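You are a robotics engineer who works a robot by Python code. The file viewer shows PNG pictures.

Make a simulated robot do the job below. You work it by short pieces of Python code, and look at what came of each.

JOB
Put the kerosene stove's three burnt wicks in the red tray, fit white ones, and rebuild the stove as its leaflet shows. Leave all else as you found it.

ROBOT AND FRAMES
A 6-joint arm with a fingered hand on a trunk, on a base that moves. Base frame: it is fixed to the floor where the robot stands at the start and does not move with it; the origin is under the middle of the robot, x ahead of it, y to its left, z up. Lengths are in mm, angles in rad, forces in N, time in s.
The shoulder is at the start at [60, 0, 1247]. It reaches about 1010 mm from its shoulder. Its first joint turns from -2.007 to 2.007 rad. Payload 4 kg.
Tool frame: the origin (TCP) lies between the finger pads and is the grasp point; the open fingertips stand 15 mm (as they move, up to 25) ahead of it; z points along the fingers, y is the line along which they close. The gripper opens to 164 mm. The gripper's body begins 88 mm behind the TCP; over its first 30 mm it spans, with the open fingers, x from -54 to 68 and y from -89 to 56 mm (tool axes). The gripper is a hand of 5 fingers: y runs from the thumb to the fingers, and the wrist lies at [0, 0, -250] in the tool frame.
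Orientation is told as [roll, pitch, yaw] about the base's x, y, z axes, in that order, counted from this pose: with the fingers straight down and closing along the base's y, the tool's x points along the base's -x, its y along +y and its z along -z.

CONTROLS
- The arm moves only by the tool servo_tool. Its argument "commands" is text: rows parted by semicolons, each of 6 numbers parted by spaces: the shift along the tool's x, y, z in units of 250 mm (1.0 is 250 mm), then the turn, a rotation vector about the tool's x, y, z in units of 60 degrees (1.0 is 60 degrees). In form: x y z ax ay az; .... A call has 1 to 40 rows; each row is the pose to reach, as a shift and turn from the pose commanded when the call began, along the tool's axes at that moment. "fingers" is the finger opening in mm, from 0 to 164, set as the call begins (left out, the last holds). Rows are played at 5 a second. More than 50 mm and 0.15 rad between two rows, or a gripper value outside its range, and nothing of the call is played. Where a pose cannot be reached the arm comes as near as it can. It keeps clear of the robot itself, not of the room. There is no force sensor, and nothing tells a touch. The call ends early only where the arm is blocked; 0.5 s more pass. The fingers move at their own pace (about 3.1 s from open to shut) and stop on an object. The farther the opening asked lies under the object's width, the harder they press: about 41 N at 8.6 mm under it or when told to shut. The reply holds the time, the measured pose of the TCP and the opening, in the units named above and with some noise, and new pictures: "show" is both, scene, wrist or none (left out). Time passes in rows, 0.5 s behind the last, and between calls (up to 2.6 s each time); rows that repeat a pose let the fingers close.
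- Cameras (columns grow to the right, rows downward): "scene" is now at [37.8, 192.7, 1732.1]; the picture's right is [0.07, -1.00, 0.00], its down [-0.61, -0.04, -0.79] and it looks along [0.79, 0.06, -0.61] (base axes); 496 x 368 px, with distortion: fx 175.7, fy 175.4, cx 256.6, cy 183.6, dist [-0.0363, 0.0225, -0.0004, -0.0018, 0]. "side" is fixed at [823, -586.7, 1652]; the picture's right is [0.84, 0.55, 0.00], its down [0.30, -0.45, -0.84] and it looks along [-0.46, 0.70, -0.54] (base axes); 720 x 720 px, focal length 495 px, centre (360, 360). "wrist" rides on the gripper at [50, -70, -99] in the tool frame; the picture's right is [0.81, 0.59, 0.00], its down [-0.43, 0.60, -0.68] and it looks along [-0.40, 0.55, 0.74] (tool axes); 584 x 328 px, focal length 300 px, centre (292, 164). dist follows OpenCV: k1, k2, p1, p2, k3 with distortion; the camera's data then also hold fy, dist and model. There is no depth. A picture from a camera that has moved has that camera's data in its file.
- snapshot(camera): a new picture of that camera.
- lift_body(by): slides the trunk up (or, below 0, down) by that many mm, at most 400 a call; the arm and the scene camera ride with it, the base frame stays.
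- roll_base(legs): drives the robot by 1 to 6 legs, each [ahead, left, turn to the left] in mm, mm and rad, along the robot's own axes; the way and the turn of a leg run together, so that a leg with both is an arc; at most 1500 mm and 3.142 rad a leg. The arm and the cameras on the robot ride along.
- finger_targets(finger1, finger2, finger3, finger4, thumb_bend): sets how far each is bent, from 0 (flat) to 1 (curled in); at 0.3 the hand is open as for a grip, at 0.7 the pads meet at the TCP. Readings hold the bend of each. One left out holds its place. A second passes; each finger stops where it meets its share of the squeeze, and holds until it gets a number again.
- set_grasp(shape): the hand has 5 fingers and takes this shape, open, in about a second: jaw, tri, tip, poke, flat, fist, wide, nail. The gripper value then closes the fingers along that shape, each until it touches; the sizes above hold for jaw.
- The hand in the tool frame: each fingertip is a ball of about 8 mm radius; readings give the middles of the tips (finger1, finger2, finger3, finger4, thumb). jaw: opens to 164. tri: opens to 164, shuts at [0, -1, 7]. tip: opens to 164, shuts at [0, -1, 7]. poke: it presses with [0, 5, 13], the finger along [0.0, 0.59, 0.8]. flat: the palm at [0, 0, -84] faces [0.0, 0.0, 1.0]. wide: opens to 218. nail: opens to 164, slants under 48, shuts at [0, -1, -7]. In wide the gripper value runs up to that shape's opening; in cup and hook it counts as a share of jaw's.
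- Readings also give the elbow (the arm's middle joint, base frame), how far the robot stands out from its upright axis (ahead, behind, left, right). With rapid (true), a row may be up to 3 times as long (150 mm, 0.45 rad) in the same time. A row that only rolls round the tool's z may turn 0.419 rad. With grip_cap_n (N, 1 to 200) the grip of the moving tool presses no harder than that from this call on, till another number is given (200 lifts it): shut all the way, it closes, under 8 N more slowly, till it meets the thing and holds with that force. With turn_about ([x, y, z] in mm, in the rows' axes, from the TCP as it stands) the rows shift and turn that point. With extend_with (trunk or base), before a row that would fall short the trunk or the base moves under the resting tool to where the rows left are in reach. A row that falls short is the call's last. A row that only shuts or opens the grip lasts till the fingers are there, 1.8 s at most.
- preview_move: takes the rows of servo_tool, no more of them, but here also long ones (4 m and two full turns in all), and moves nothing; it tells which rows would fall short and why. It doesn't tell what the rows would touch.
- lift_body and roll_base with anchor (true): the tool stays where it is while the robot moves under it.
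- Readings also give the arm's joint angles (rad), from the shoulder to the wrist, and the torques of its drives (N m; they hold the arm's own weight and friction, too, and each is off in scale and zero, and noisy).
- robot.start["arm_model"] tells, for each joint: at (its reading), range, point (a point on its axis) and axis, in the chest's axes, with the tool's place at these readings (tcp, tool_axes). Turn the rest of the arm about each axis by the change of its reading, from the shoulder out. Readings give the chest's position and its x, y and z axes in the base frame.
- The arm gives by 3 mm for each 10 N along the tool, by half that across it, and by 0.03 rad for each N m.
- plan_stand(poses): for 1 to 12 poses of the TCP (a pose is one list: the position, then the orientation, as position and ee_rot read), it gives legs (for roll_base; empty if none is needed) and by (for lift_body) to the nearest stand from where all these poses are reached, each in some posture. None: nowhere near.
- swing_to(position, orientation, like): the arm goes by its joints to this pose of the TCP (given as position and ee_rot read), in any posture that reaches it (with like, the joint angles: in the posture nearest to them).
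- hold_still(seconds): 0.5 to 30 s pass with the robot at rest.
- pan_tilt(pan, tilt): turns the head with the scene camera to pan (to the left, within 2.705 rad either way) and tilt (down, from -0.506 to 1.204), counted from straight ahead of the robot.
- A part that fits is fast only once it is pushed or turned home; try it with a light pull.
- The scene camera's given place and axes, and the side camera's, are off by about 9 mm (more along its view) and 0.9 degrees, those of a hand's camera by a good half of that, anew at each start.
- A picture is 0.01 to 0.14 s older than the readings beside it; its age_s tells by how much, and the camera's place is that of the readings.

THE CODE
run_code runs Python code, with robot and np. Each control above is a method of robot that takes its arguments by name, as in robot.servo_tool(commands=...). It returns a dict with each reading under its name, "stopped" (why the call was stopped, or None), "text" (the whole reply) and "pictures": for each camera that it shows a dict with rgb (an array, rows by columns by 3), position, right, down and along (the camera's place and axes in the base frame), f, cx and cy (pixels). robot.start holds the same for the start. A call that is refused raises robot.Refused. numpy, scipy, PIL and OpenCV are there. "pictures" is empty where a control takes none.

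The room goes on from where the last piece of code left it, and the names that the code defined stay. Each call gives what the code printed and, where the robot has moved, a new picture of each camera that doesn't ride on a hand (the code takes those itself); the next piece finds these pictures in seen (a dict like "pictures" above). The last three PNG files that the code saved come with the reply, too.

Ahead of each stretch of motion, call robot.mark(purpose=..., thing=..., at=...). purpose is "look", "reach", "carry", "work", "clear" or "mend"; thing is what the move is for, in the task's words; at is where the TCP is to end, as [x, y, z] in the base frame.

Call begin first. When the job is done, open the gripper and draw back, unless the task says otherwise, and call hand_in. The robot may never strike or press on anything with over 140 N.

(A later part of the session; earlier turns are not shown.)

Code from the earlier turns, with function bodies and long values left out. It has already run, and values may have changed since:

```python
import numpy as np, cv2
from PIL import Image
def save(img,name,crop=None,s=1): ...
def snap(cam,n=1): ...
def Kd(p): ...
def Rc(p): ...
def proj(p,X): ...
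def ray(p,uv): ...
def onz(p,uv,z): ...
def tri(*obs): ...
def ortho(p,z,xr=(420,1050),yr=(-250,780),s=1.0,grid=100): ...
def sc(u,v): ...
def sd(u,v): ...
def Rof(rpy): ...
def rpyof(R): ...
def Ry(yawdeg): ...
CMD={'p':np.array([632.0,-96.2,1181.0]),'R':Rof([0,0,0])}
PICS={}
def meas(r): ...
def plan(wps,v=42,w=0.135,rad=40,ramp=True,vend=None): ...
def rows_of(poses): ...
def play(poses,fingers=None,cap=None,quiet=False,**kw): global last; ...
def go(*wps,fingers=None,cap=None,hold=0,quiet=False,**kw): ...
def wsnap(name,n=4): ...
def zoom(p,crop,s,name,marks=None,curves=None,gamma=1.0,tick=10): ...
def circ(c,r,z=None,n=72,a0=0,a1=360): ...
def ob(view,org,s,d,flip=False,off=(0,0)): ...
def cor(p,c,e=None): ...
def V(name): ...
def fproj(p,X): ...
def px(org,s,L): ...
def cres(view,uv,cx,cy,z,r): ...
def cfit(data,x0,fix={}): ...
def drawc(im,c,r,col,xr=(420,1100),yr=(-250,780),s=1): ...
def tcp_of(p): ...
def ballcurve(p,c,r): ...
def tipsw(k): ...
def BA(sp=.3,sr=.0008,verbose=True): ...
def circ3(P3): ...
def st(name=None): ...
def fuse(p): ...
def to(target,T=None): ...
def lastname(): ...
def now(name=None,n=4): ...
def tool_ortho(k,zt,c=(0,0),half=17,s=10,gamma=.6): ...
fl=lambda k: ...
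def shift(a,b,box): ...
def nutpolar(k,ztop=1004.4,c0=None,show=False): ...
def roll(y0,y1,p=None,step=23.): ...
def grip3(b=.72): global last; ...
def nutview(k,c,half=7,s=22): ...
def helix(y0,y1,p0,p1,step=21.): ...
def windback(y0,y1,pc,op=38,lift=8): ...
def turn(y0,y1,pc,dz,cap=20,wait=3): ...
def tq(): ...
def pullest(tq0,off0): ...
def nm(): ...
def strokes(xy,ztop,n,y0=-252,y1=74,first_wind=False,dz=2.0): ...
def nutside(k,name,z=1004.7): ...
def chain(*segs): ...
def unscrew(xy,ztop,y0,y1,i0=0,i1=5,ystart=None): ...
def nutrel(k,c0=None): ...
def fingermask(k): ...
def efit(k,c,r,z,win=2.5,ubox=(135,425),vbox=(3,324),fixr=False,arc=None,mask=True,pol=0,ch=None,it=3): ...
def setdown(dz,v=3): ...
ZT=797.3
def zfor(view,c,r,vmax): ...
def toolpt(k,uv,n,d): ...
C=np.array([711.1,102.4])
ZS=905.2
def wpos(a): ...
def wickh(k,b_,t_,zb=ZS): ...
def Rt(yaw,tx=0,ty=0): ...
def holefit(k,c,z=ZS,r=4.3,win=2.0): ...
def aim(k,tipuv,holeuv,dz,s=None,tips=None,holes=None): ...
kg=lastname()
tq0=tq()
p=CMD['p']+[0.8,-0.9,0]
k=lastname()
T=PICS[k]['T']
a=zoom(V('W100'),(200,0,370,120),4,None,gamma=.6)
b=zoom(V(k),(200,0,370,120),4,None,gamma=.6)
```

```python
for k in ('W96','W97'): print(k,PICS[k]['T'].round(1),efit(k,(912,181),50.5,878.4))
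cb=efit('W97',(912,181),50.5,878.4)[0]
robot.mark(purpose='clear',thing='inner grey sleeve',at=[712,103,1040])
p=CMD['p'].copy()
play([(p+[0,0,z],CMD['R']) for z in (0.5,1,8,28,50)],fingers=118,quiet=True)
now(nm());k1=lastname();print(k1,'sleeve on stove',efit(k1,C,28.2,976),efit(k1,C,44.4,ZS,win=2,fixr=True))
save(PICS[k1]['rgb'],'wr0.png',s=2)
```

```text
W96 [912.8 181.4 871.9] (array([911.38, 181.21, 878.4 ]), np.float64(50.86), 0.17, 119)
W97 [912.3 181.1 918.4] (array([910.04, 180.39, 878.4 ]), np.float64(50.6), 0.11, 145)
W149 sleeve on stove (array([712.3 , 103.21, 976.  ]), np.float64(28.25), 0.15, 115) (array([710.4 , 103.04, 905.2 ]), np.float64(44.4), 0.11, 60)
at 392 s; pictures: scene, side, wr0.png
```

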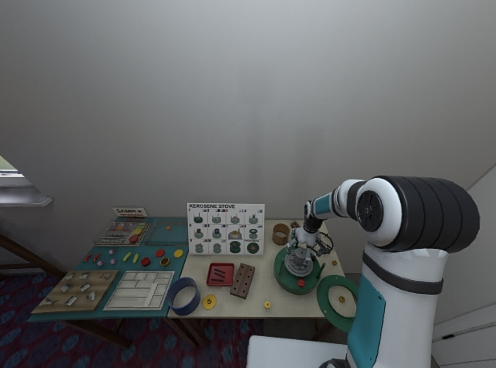

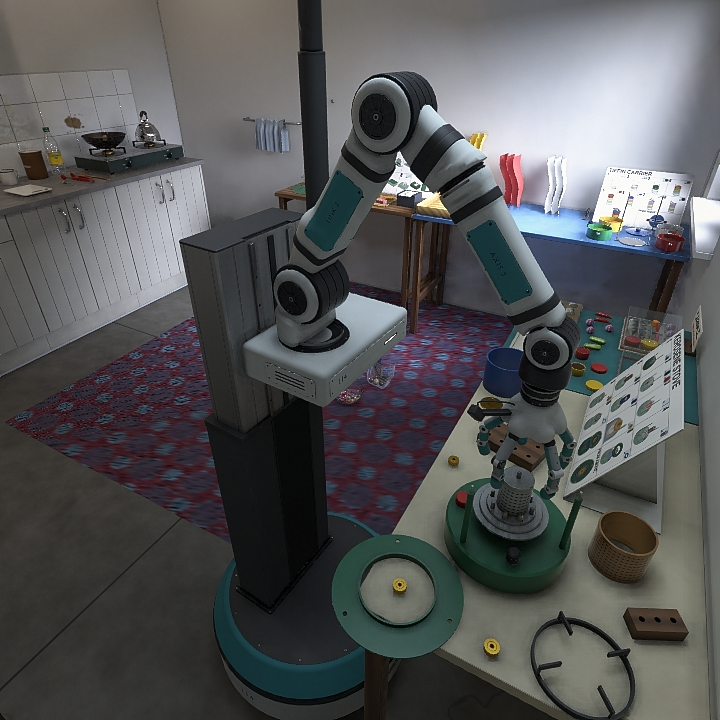

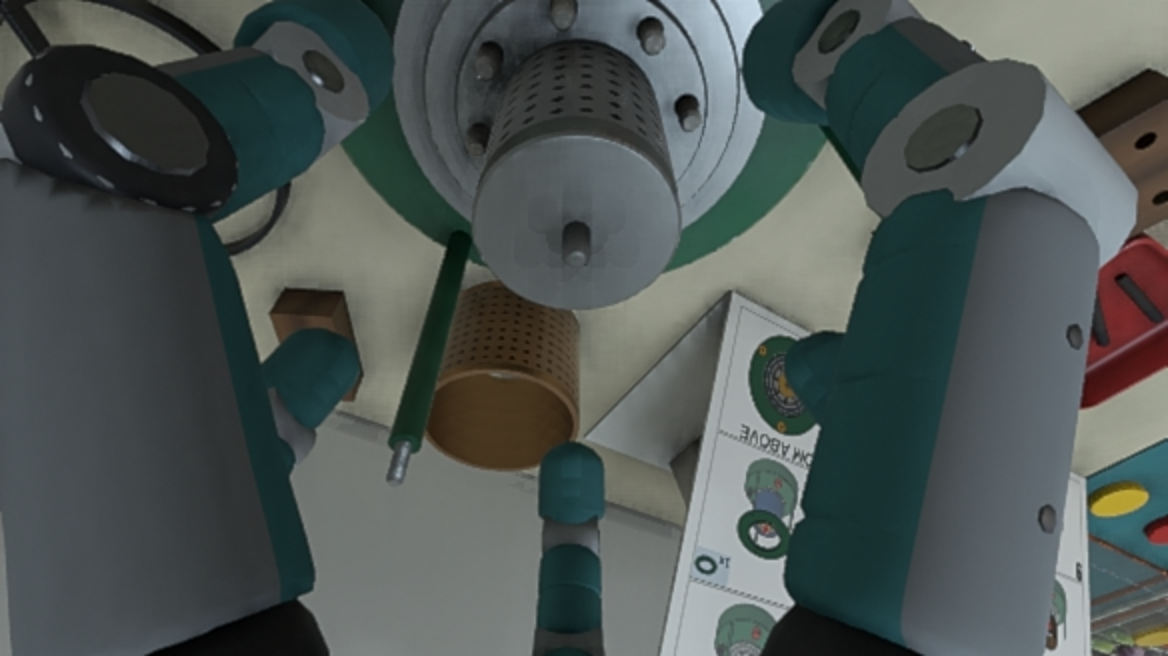

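```python
robot.mark(purpose='reach',thing='brown sleeve',at=[910.5,180.5,872])
c=np.array([910.5,180.7])+[1.6,0.2]
go(([745,115,1042],-24),([*c,1036],-54),([*c,872],-54),v=[32,44,34],rad=[20,35])
st(nm());k=lastname();print(k,efit(k,cb,50.5,878.4))
save(PICS[k]['rgb'],'wr.png',s=2)
```

```text
t 394.7 pos [910.8 180.4 870.1] err [-1.3 -0.5 -1.9] rpy [  0.   -0.1 -53.9] open 115.4 stop None 
   tq [0.28, -37.31, -0.45, -10.75, 0.07, -0.15, 0.01] q [-0.133, 1.103, 0.0, 1.225, -0.003, 0.813, -0.497] chestz 1246.5
  TCP [910.9 180.1 870.5] off [-1.2 -0.8 -1.5] rpy [ -0.06  -0.14 -53.93] tips [[38.7, 53.7, 6.6], [-40.7, 54.2, 7.1], [-0.7, -67.1, 5.6]] circle(tool) [-1.34 -0.07] r 59.04 tipz [863.7 863.4 864.9]
W150 (array([911.04, 180.85, 878.4 ]), np.float64(50.86), 0.11, 112)
at 395 s; pictures: scene, side, wr.png
```

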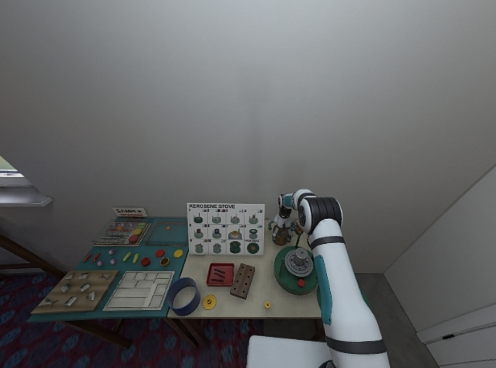

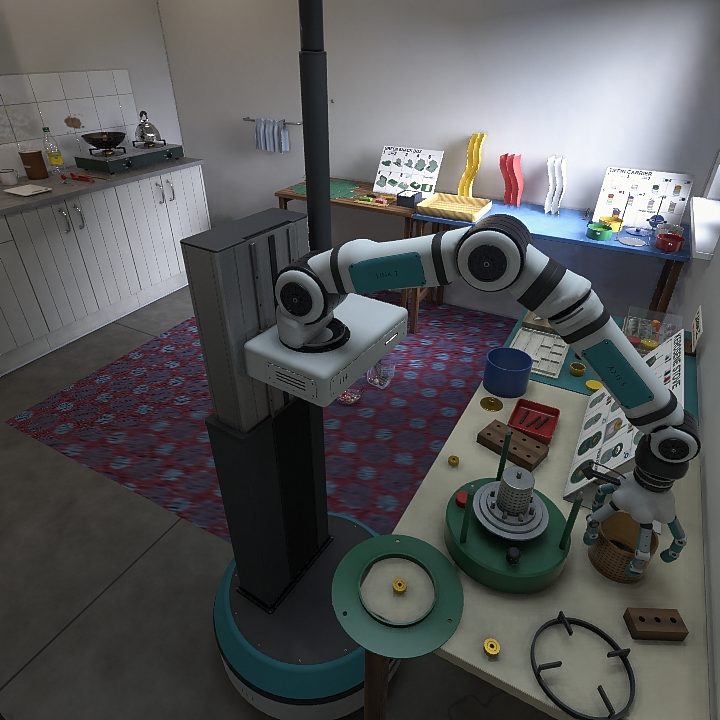

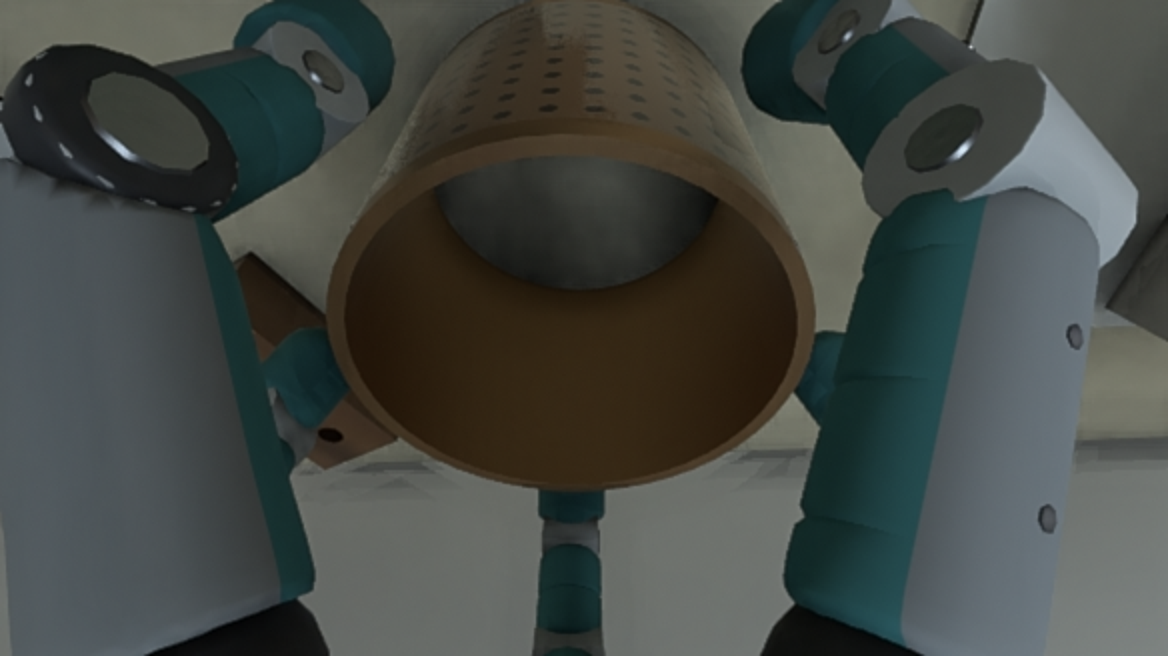

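```python
play([(CMD['p'].copy(),CMD['R'].copy())]*4,fingers=82,cap=20)
st(nm());kg=lastname();Tg=PICS[kg]['T'].copy()
robot.mark(purpose='carry',thing='brown sleeve',at=[711,103,992])
p=CMD['p'].copy()
go(np.r_[p[:2],1090],([712.5,102.9,1090],-19),[712.5,102.9,993],v=[38,44,28],rad=[40,22])
st(nm());k=lastname();print(k)
save(PICS[k]['rgb'],'wr.png',s=2)
save(PICS['W93']['rgb'],'ref.png',s=2)
PICS['Se']=snap('side',10)
zoom(V('Se'),(465,450,565,545),10,'side.png',gamma=.7);
```

```text
t 396.2 pos [910.7 180.3 869.7] err [-1.4 -0.6 -2.3] rpy [ -0.1  -0.1 -53.9] open 92.7 stop None 
   tq [0.28, -38.09, -0.61, -11.27, 0.15, -0.13, 0.06] q [-0.133, 1.103, 0.0, 1.225, -0.003, 0.813, -0.496] chestz 1246.5
  TCP [910.7 180.  870. ] off [-1.4 -0.9 -2. ] rpy [ -0.14  -0.14 -53.92] tips [[32.6, 45.0, 6.7], [-33.5, 44.9, 6.1], [-0.5, -54.5, 6.2]] circle(tool) [-0.38  0.72] r 47.22 tipz [863.1 863.9 864. ]
t 399.6 pos [710.8 103.2 993. ] err [-1.7  0.3  0. ] rpy [ -0.2   0.3 -18.9] open 92.6 stop None 
   tq [-0.02, -25.45, -0.27, -8.61, 0.03, -0.19, 0.06] q [-0.019, 0.433, 0.0, 2.091, 0.0, 0.621, -1.22] chestz 1246.7
  TCP [710.1 103.2 992.7] off [-2.4  0.3 -0.3] rpy [ -0.2    0.24 -18.97] tips [[33.3, 45.2, 5.5], [-32.3, 43.8, 6.5], [-0.5, -54.5, 6.2]] circle(tool) [1.44 0.42] r 46.96 tipz [987.2 985.9 986.7]
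W152
at 400 s; pictures: scene, side, wr.png, ref.png, side.png
```

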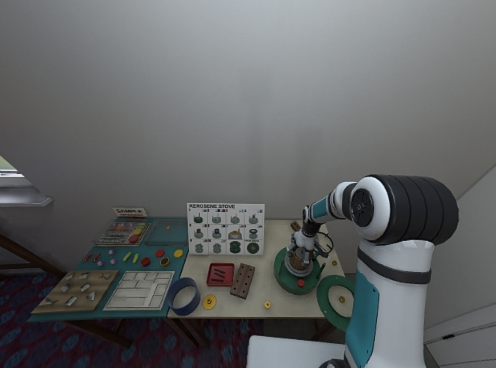

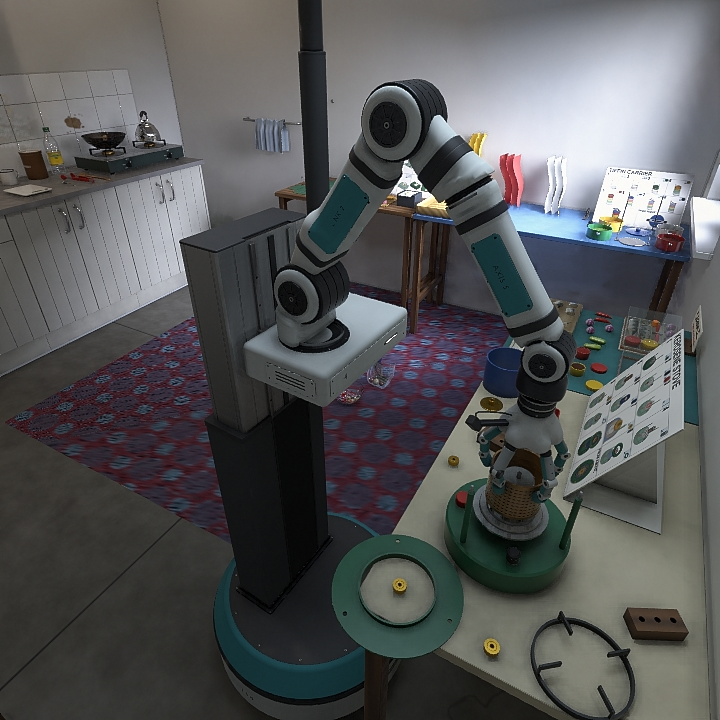

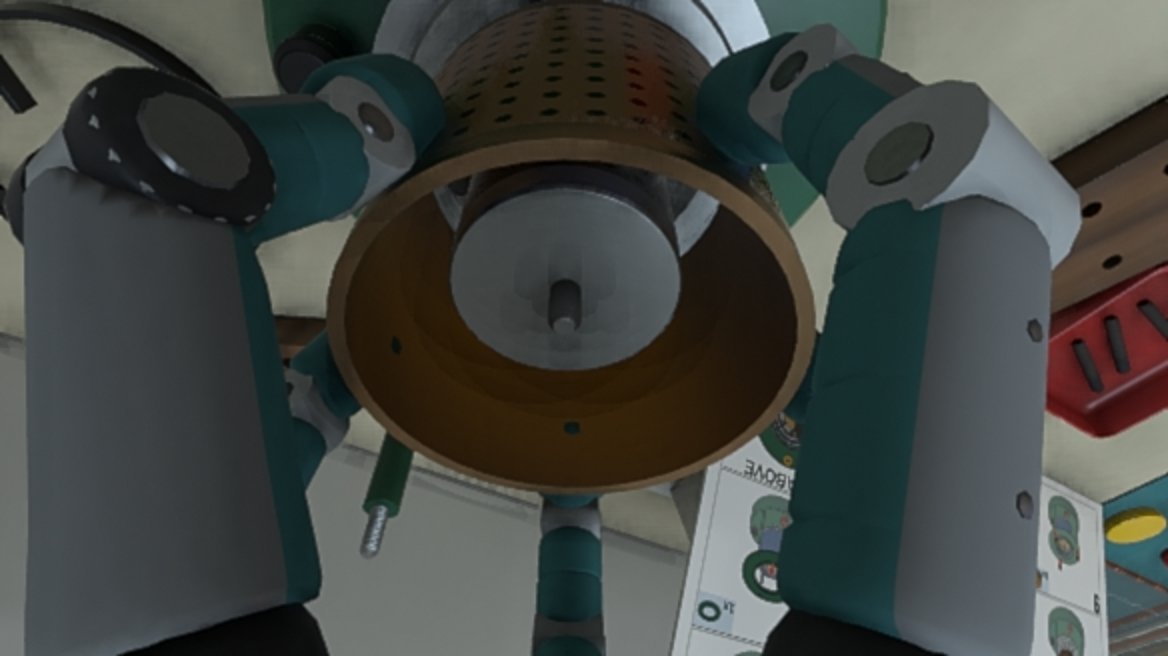

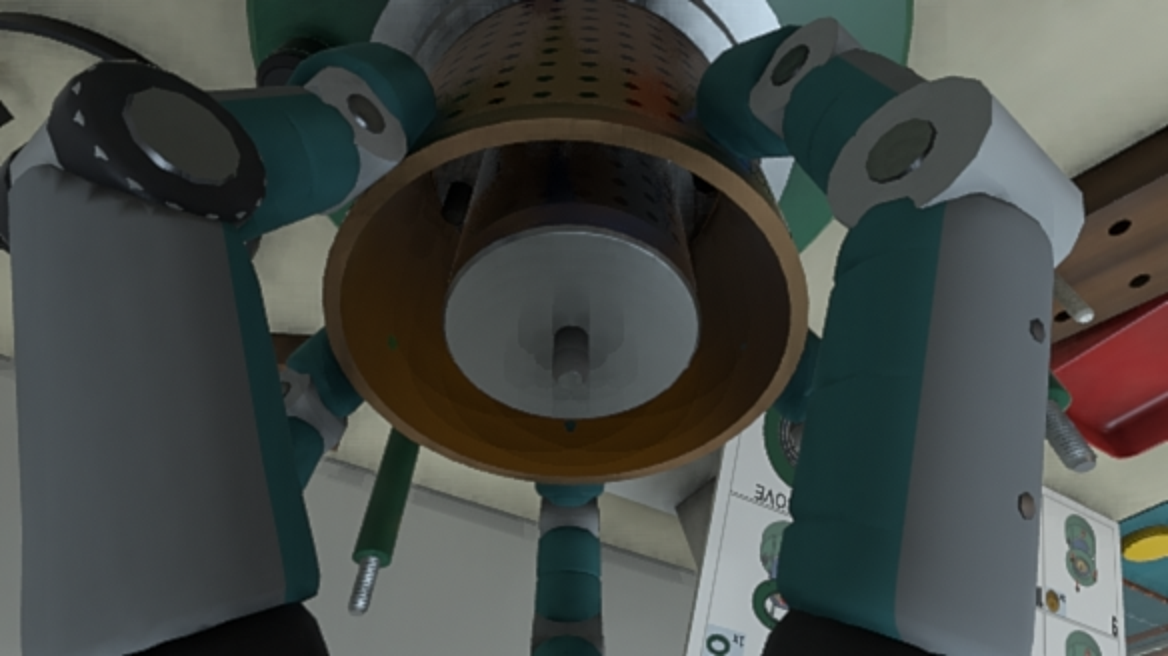

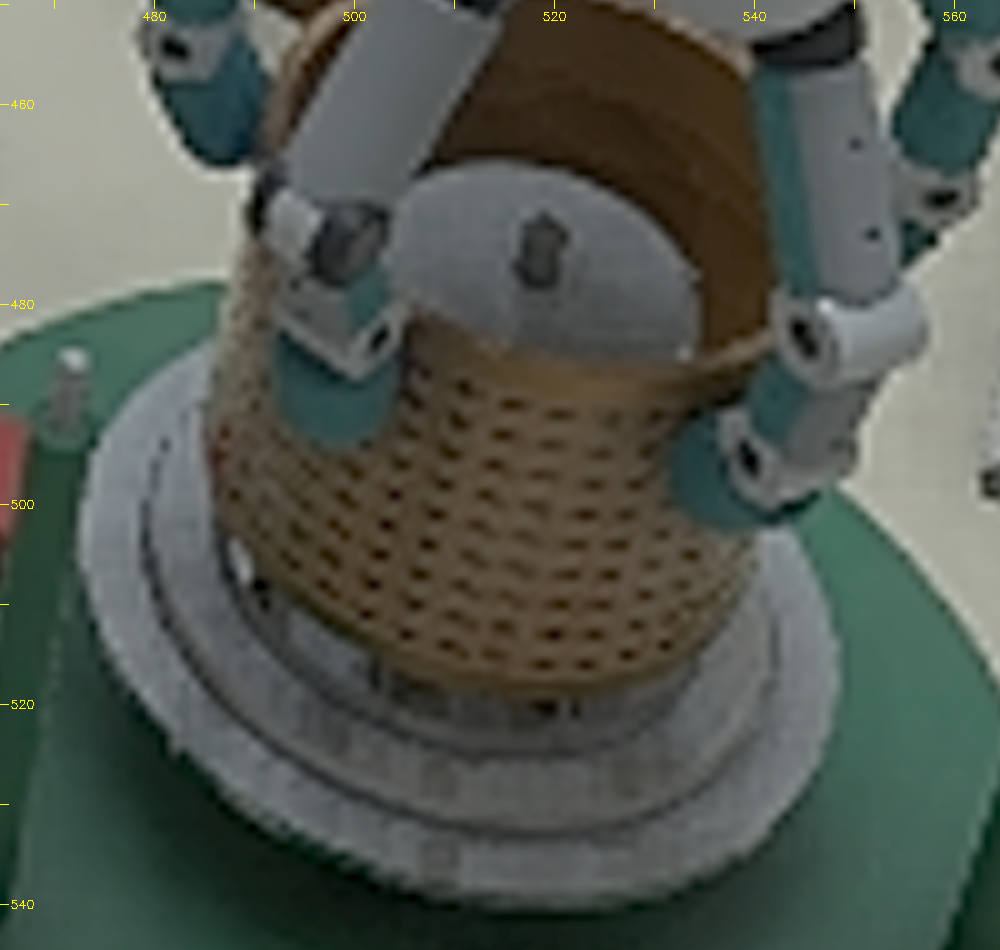

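```python
for k,h in (('W93',6.3),('W152',8.3)):
    T=PICS[k]['T']
    a=efit(k,T,50.7,T[2]+h);a2=efit(k,T,47.3,T[2]+h,win=1.5);b=efit(k,(712.3,103.2),28.2,976,win=2.5)
    try: c=efit(k,C,69.6,893,win=3,fixr=True,vbox=(1,45))
    except Exception as e: c=None
    print(k,T.round(1),'brown',a,a2,'\n   grey',b,'\n   step70',c,'\n   brown-grey',(a[0]-b[0]).round(2))
k='W152';T=PICS[k]['T']
zoom(V(k),(170,0,400,120),6,'o.png',gamma=.6,curves=[circ(T,50.7,T[2]-72.8,n=144),circ(C,69.6,893,n=144),circ(C,56.4,900,n=144)]);
zoom(V('Se'),(475,480,555,540),12,'side.png',gamma=.7,curves=[circ(T,50.7,T[2]-72.8,n=144),circ(C,69.6,893,n=144),circ(C,44.4,ZS,n=144)]);
```

```text
W93 [711.5 102.4 975. ] brown (array([710.15, 100.86, 981.33]), np.float64(50.47), 0.13, 83) (array([711.31, 101.01, 981.33]), np.float64(47.81), 0.11, 98) 
   grey (array([711.45, 103.1 , 976.  ]), np.float64(28.18), 0.1, 168) 
   step70 (array([710.33, 102.88, 893.  ]), np.float64(69.6), 0.03, 4) 
   brown-grey [-1.3  -2.24  5.33]
W152 [710.1 103.2 992.7] brown (array([ 710.43,  104.33, 1001.01]), np.float64(50.92), 0.17, 102) (array([ 710.5 ,  104.37, 1001.01]), np.float64(47.32), 0.14, 160) 
   grey (array([711.67, 102.8 , 976.  ]), np.float64(28.15), 0.1, 175) 
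   step70 (array([711.  , 102.58, 893.  ]), np.float64(69.6), 0.07, 6) 
   brown-grey [-1.24  1.53 25.01]
at 400 s; pictures: o.png, side.png
```

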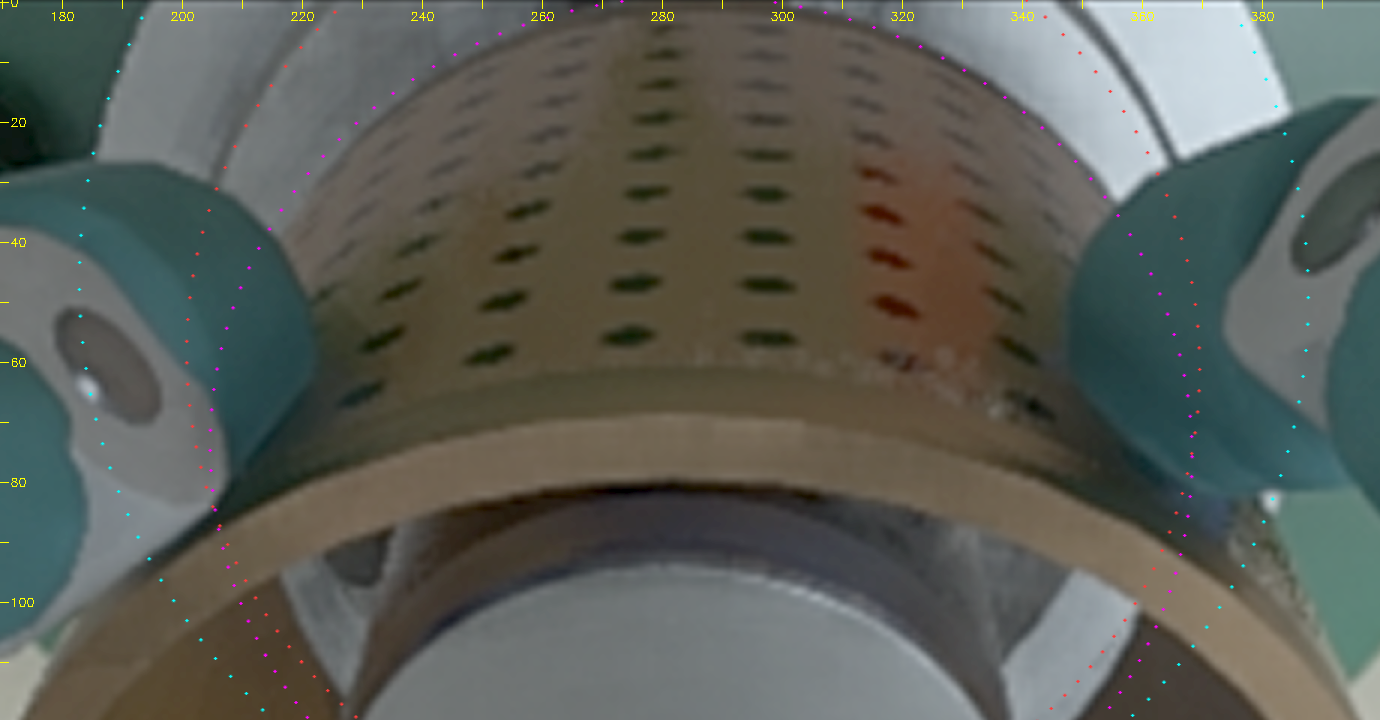

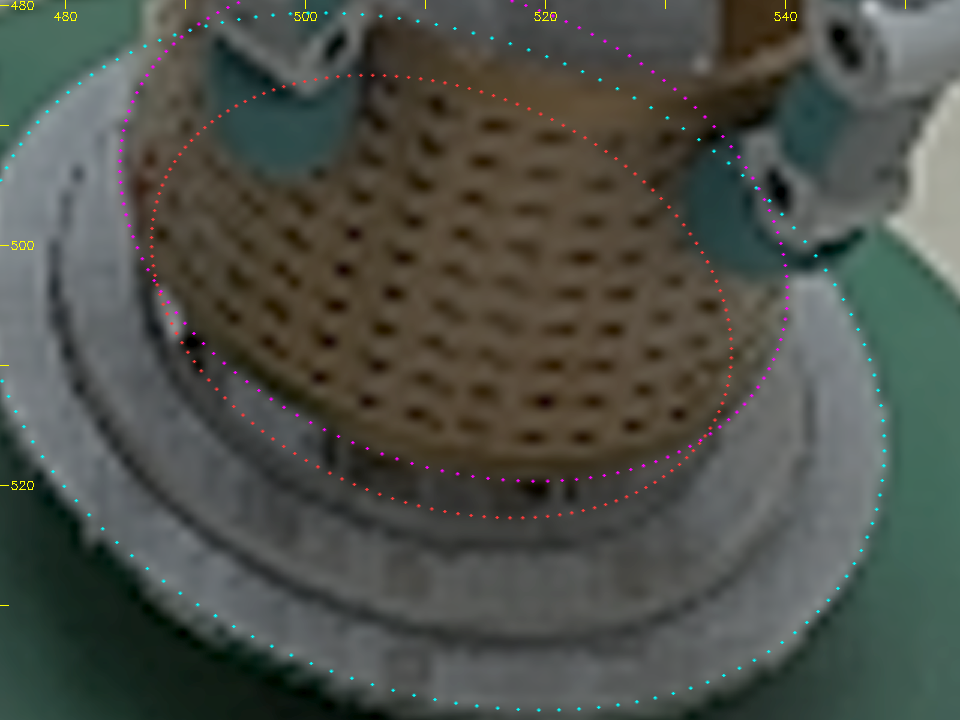

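```python
robot.mark(purpose='carry',thing='brown sleeve onto the burner',at=[711,102,972])
tq0=tq();p=CMD['p']+[0.3,-1.7,0]
play([(p+[0,0,z],CMD['R']) for z in (-3,-8,-13,-17,-20,-21.5)])
st(nm());k=lastname();print(k,tq()-tq0)
T=PICS[k]['T'];a=efit(k,T,47.3,T[2]+8.3,win=1.5);b=efit(k,(712.3,103.2),28.2,976,win=2.5);print(a,b,a[0]-b[0])
print(shift('W152',k,(240,20,320,85)))
save(PICS[k]['rgb'],'wr.png',s=2)
PICS['Se']=snap('side',10)
zoom(V('Se'),(475,480,555,540),12,'side.png',gamma=.7);
```

```text
t 401.1 pos [713.  100.5 972.7] err [ 0.2 -0.7  1.2] rpy [ -0.2   0.3 -18.9] open 92.6 stop None 
   tq [0.81, -24.76, -0.67, -8.93, 0.06, -0.24, -0.02] q [-0.014, 0.483, 0.0, 2.084, 0.0, 0.578, -1.227] chestz 1246.7
  TCP [712.2 100.7 972.4] off [-0.6 -0.5  0.9] rpy [ -0.13   0.24 -18.89] tips [[33.3, 45.2, 5.5], [-32.3, 43.8, 6.5], [-0.5, -54.5, 6.2]] circle(tool) [1.44 0.42] r 46.96 tipz [966.9 965.6 966.3]
W153 [ 0.83  0.69 -0.4  -0.32  0.03 -0.05 -0.08]
(array([712.63, 101.92, 980.66]), np.float64(47.44), 0.13, 140) (array([712.3 , 102.72, 976.  ]), np.float64(28.2), 0.11, 175) [ 0.33 -0.8   4.66]
(array([ 0.23, -0.06]), 0.957)
at 401 s; pictures: scene, side, wr.png, side.png
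```

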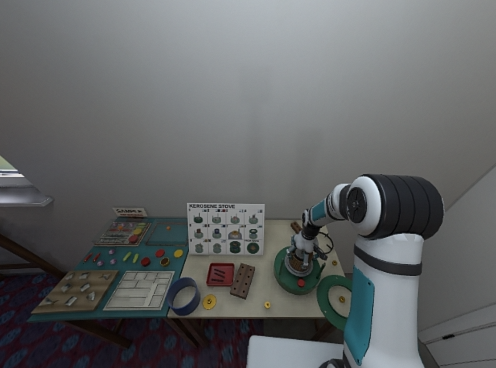

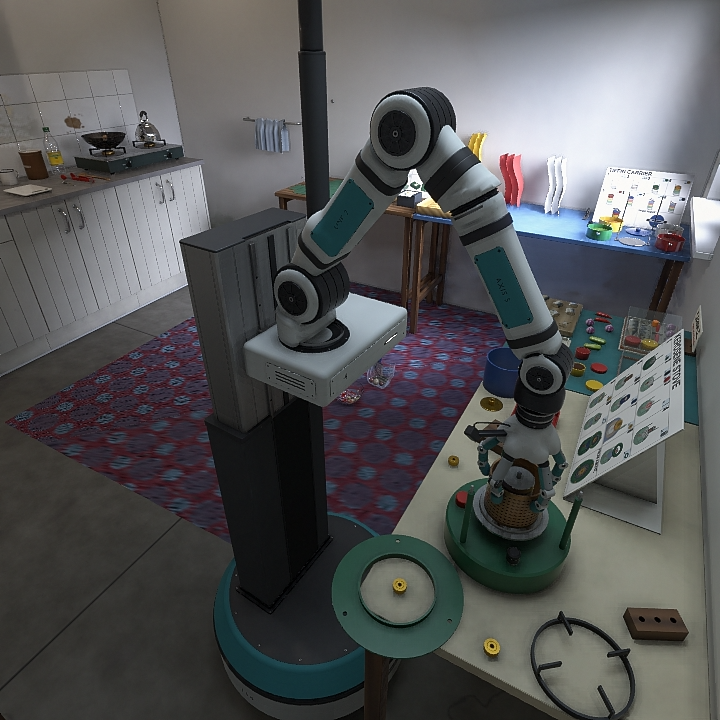

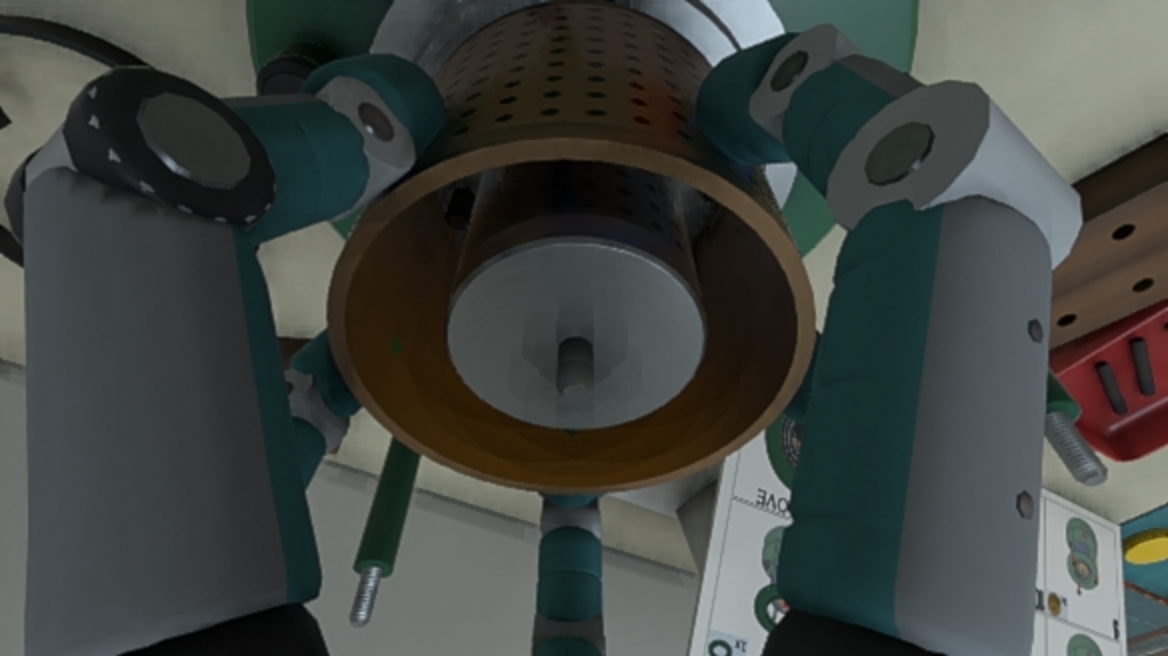

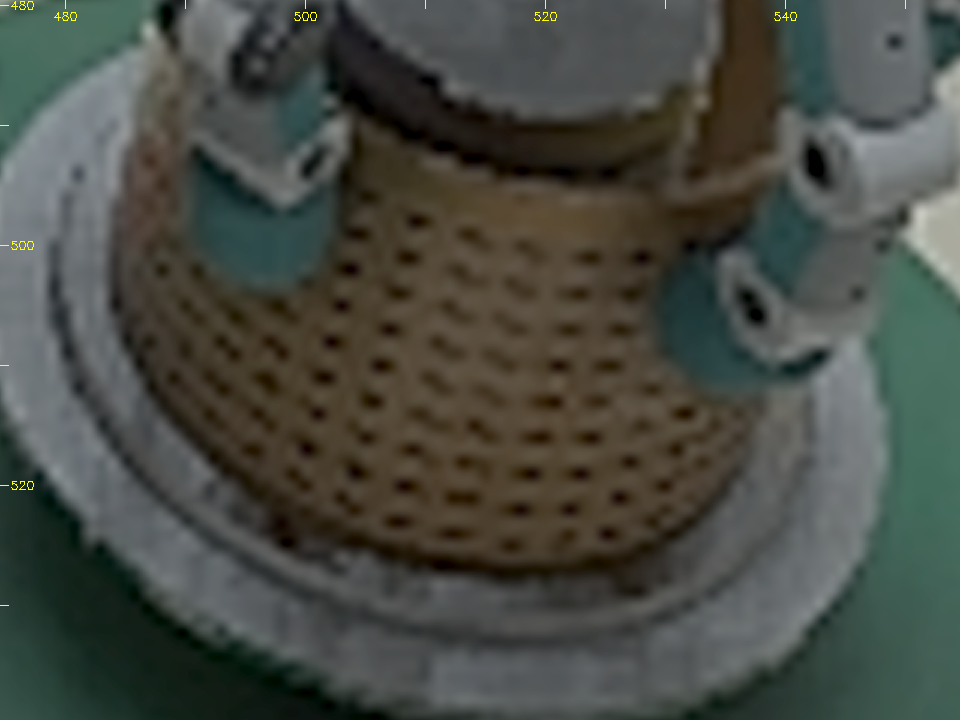

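```python
for k in ('W89','W90'): print(k,PICS[k]['T'].round(1),efit(k,(533,626),62.7,889))
robot.mark(purpose='clear',thing='brown sleeve',at=[711,102,1030])
p=CMD['p']+[-0.7,0.3,-0.7]
play([(p,CMD['R'])],quiet=True)
play([(p+[0,0,z],CMD['R']) for z in (0.5,1,10,35,58)],fingers=142,quiet=True)
now(nm());k1=lastname();print(k1,'brown',efit(k1,C,47.3,981,win=2.5),efit(k1,C,50.7,981,win=2.5),'grey',efit(k1,(712.3,103),28.2,976),'step',efit(k1,C,69.6,893,win=3,fixr=True))
save(PICS[k1]['rgb'],'wr0.png',s=2)
```

```text
W89 [533.3 626.4 881.2] (array([533.7 , 625.93, 889.  ]), np.float64(61.35), 0.19, 72)
W90 [533.1 627.5 925. ] (array([531.1 , 626.32, 889.  ]), np.float64(62.61), 0.09, 120)
W154 brown (array([710.41, 101.97, 981.  ]), np.float64(46.8), 0.08, 179) (array([710.29, 102.  , 981.  ]), np.float64(50.39), 0.11, 148) grey (array([712.02, 102.77, 976.  ]), np.float64(28.13), 0.11, 172) step (array([710.74, 102.78, 893.  ]), np.float64(69.6), 0.17, 35)
at 405 s; pictures: scene, side, wr0.png
```

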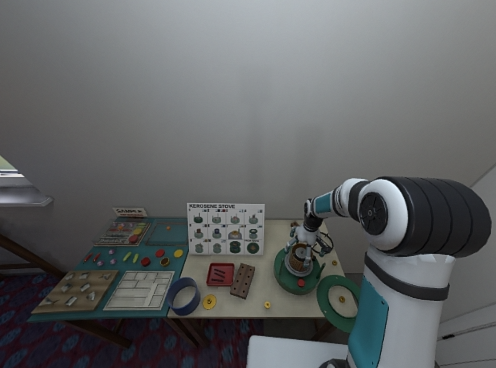

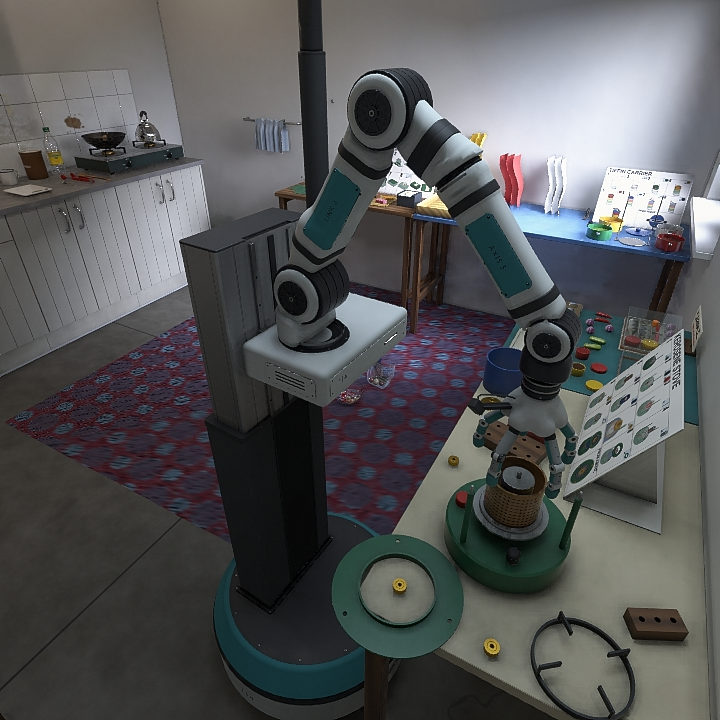

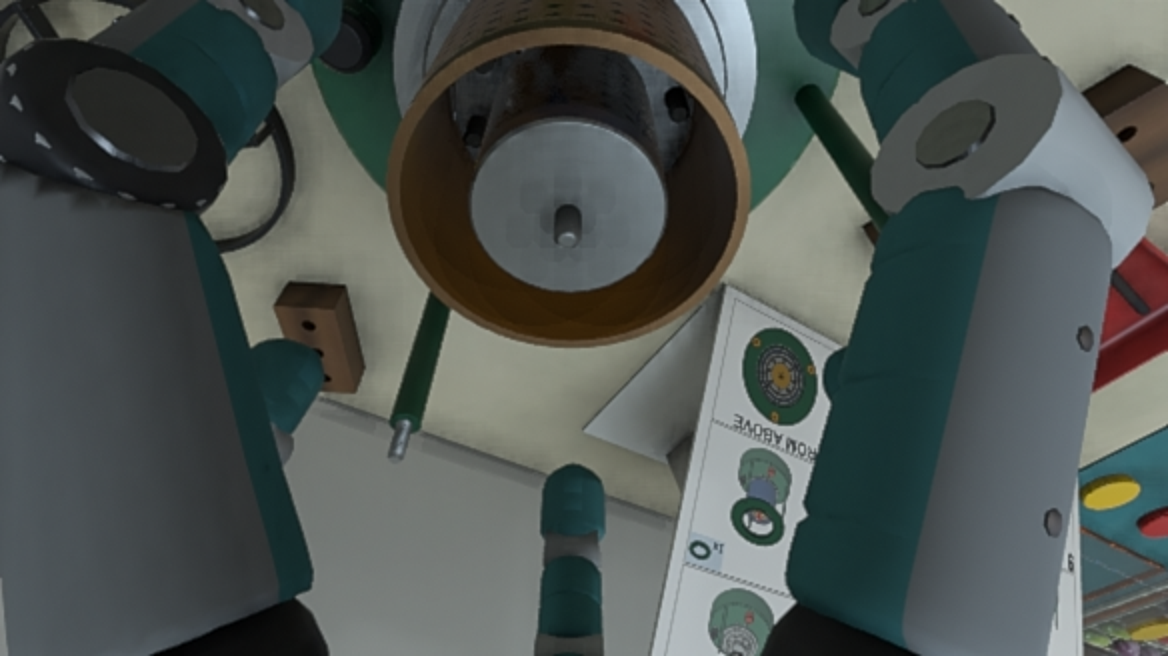

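```python
robot.mark(purpose='reach',thing='blue shell',at=[531.5,626,881])
c=np.array([531.5,626.3])+[2.2,0.3]
go([700,135,1042],[640,300,1042],[*c,975],[*c,881.5],v=[34,46,46,28],rad=[20,60,40])
st(nm());k=lastname();print(k,efit(k,(531.5,626.3),62.7,889))
save(PICS[k]['rgb'],'wr.png',s=2)
```

```text
t 409.5 pos [530.4 626.7 881.4] err [-3.3  0.1 -0.1] rpy [ -0.1   0.2 -19. ] open 140.2 stop None 
   tq [0.41, -34.84, -0.58, -9.78, 0.16, -0.02, -0.01] q [-1.098, 0.946, 0.0, 1.511, 0.007, 0.684, -0.147] chestz 1246.4
  TCP [530.2 626.5 881.5] off [-3.5 -0.1  0. ] rpy [ -0.05   0.15 -19.02] tips [[46.4, 64.4, 6.6], [-46.3, 64.6, 7.9], [0.0, -79.5, 7.3]] circle(tool) [-0.09 -0.04] r 71.46 tipz [875.  873.4 874.3]
W155 (array([531.77, 626.23, 889.  ]), np.float64(63.11), 0.1, 92)
at 410 s; pictures: scene, side, wr.png
```

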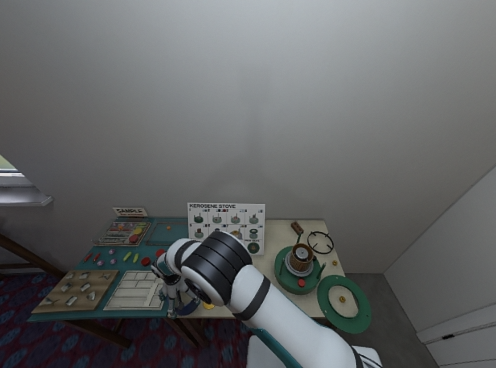

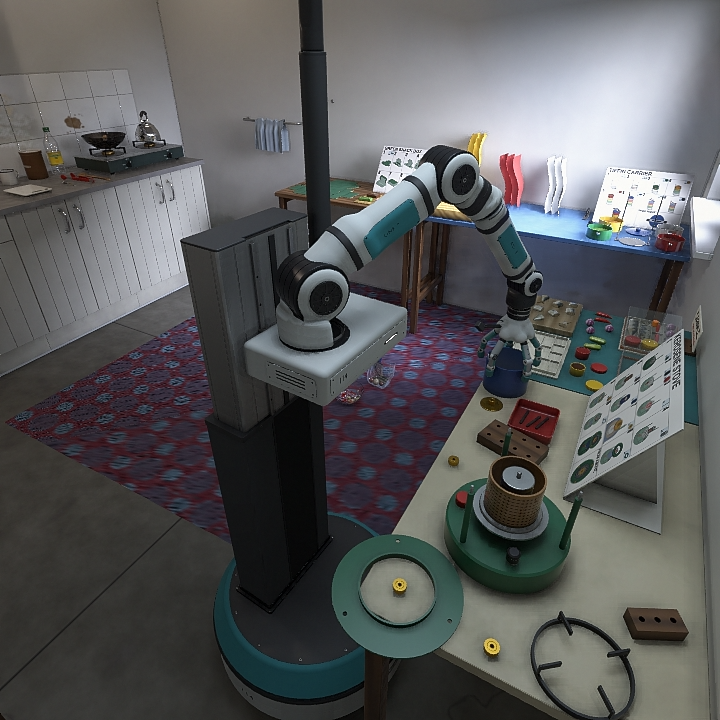

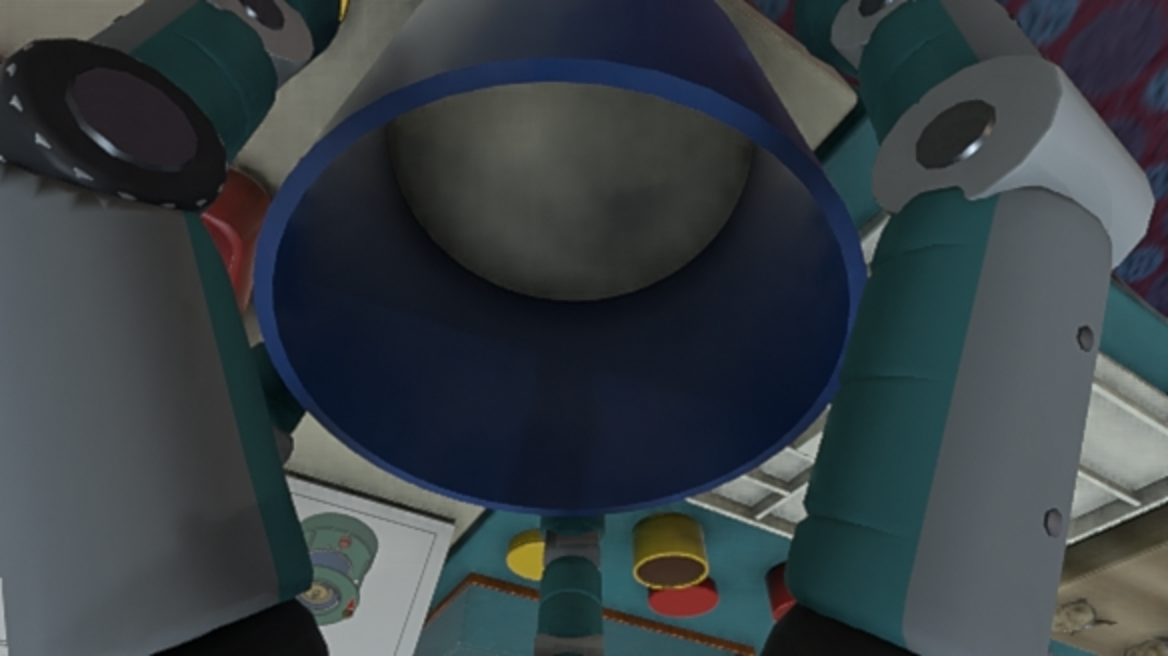

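```python
play([(CMD['p']+[1.3,-0.2,0],CMD['R'].copy())]*4,fingers=105,cap=20)
st(nm());kg=lastname();Tg=PICS[kg]['T'].copy()
robot.mark(purpose='carry',thing='blue shell',at=[711,103,992])
p=CMD['p'].copy()
go(p+[0,0,70],[630,350,1102],[712.4,102.8,1102],[712.4,102.8,992],v=[30,46,44,26],rad=[40,60,20])
st(nm());k=lastname();print(k)
save(PICS[k]['rgb'],'wr.png',s=2)
PICS['Se']=snap('side',10)
zoom(V('Se'),(465,450,565,545),10,'side.png',gamma=.7);
T=PICS[k]['T'];h=889-Tg[2]
print('shell',efit(k,T,62.7,T[2]+h),efit(k,T,59.2,T[2]+h,win=1.5),'\ngrey',efit(k,(712.3,103),28.2,976),'\nbrown',efit(k,C,46.8,981,win=1.5))
print('bottom inner',efit(k,T,59.2,T[2]-(Tg[2]-ZT),win=2))
```

```text
t 410.8 pos [532.9 626.5 881. ] err [-2.1  0.1 -0.5] rpy [ -0.1   0.1 -19. ] open 119.4 stop None 
   tq [-0.37, -34.41, -0.6, -9.45, 0.12, -0.09, 0.06] q [-1.096, 0.948, 0.0, 1.508, 0.005, 0.688, -0.148] chestz 1246.4
  TCP [533.  626.3 881.3] off [-2.  -0.1 -0.2] rpy [ -0.15   0.15 -18.99] tips [[40.2, 53.9, 7.1], [-38.3, 53.6, 7.4], [-0.5, -67.7, 7.5]] circle(tool) [ 1.16 -0.64] r 59.08 tipz [874.1 873.6 873.9]
t 415.6 pos [713.3 103.7 992.7] err [0.9 0.9 0.7] rpy [ -0.2   0.2 -19. ] open 118.0 stop None 
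   tq [-0.05, -25.85, -0.61, -9.18, -0.01, -0.18, 0.06] q [-0.019, 0.436, 0.0, 2.082, 0.0, 0.625, -1.22] chestz 1247.4
  TCP [713.4 103.4 992.6] off [1.  0.6 0.6] rpy [ -0.15   0.17 -19.01] tips [[40.2, 53.9, 7.1], [-38.3, 53.6, 7.4], [0.8, -67.1, 7.6]] circle(tool) [ 1.16 -0.3 ] r 58.8 tipz [985.5 984.9 985.2]
W157
shell (array([ 712.47,  103.59, 1000.34]), np.float64(63.08), 0.13, 90) (array([ 712.63,  103.5 , 1000.34]), np.float64(59.47), 0.11, 142) 
grey (array([712.17, 102.73, 976.  ]), np.float64(27.99), 0.09, 179) 
brown (array([710.64, 101.96, 981.  ]), np.float64(46.64), 0.08, 171)
bottom inner (array([712.48, 103.33, 908.64]), np.float64(59.34), 0.26, 47)
at 416 s; pictures: scene, side, wr.png, side.png
```

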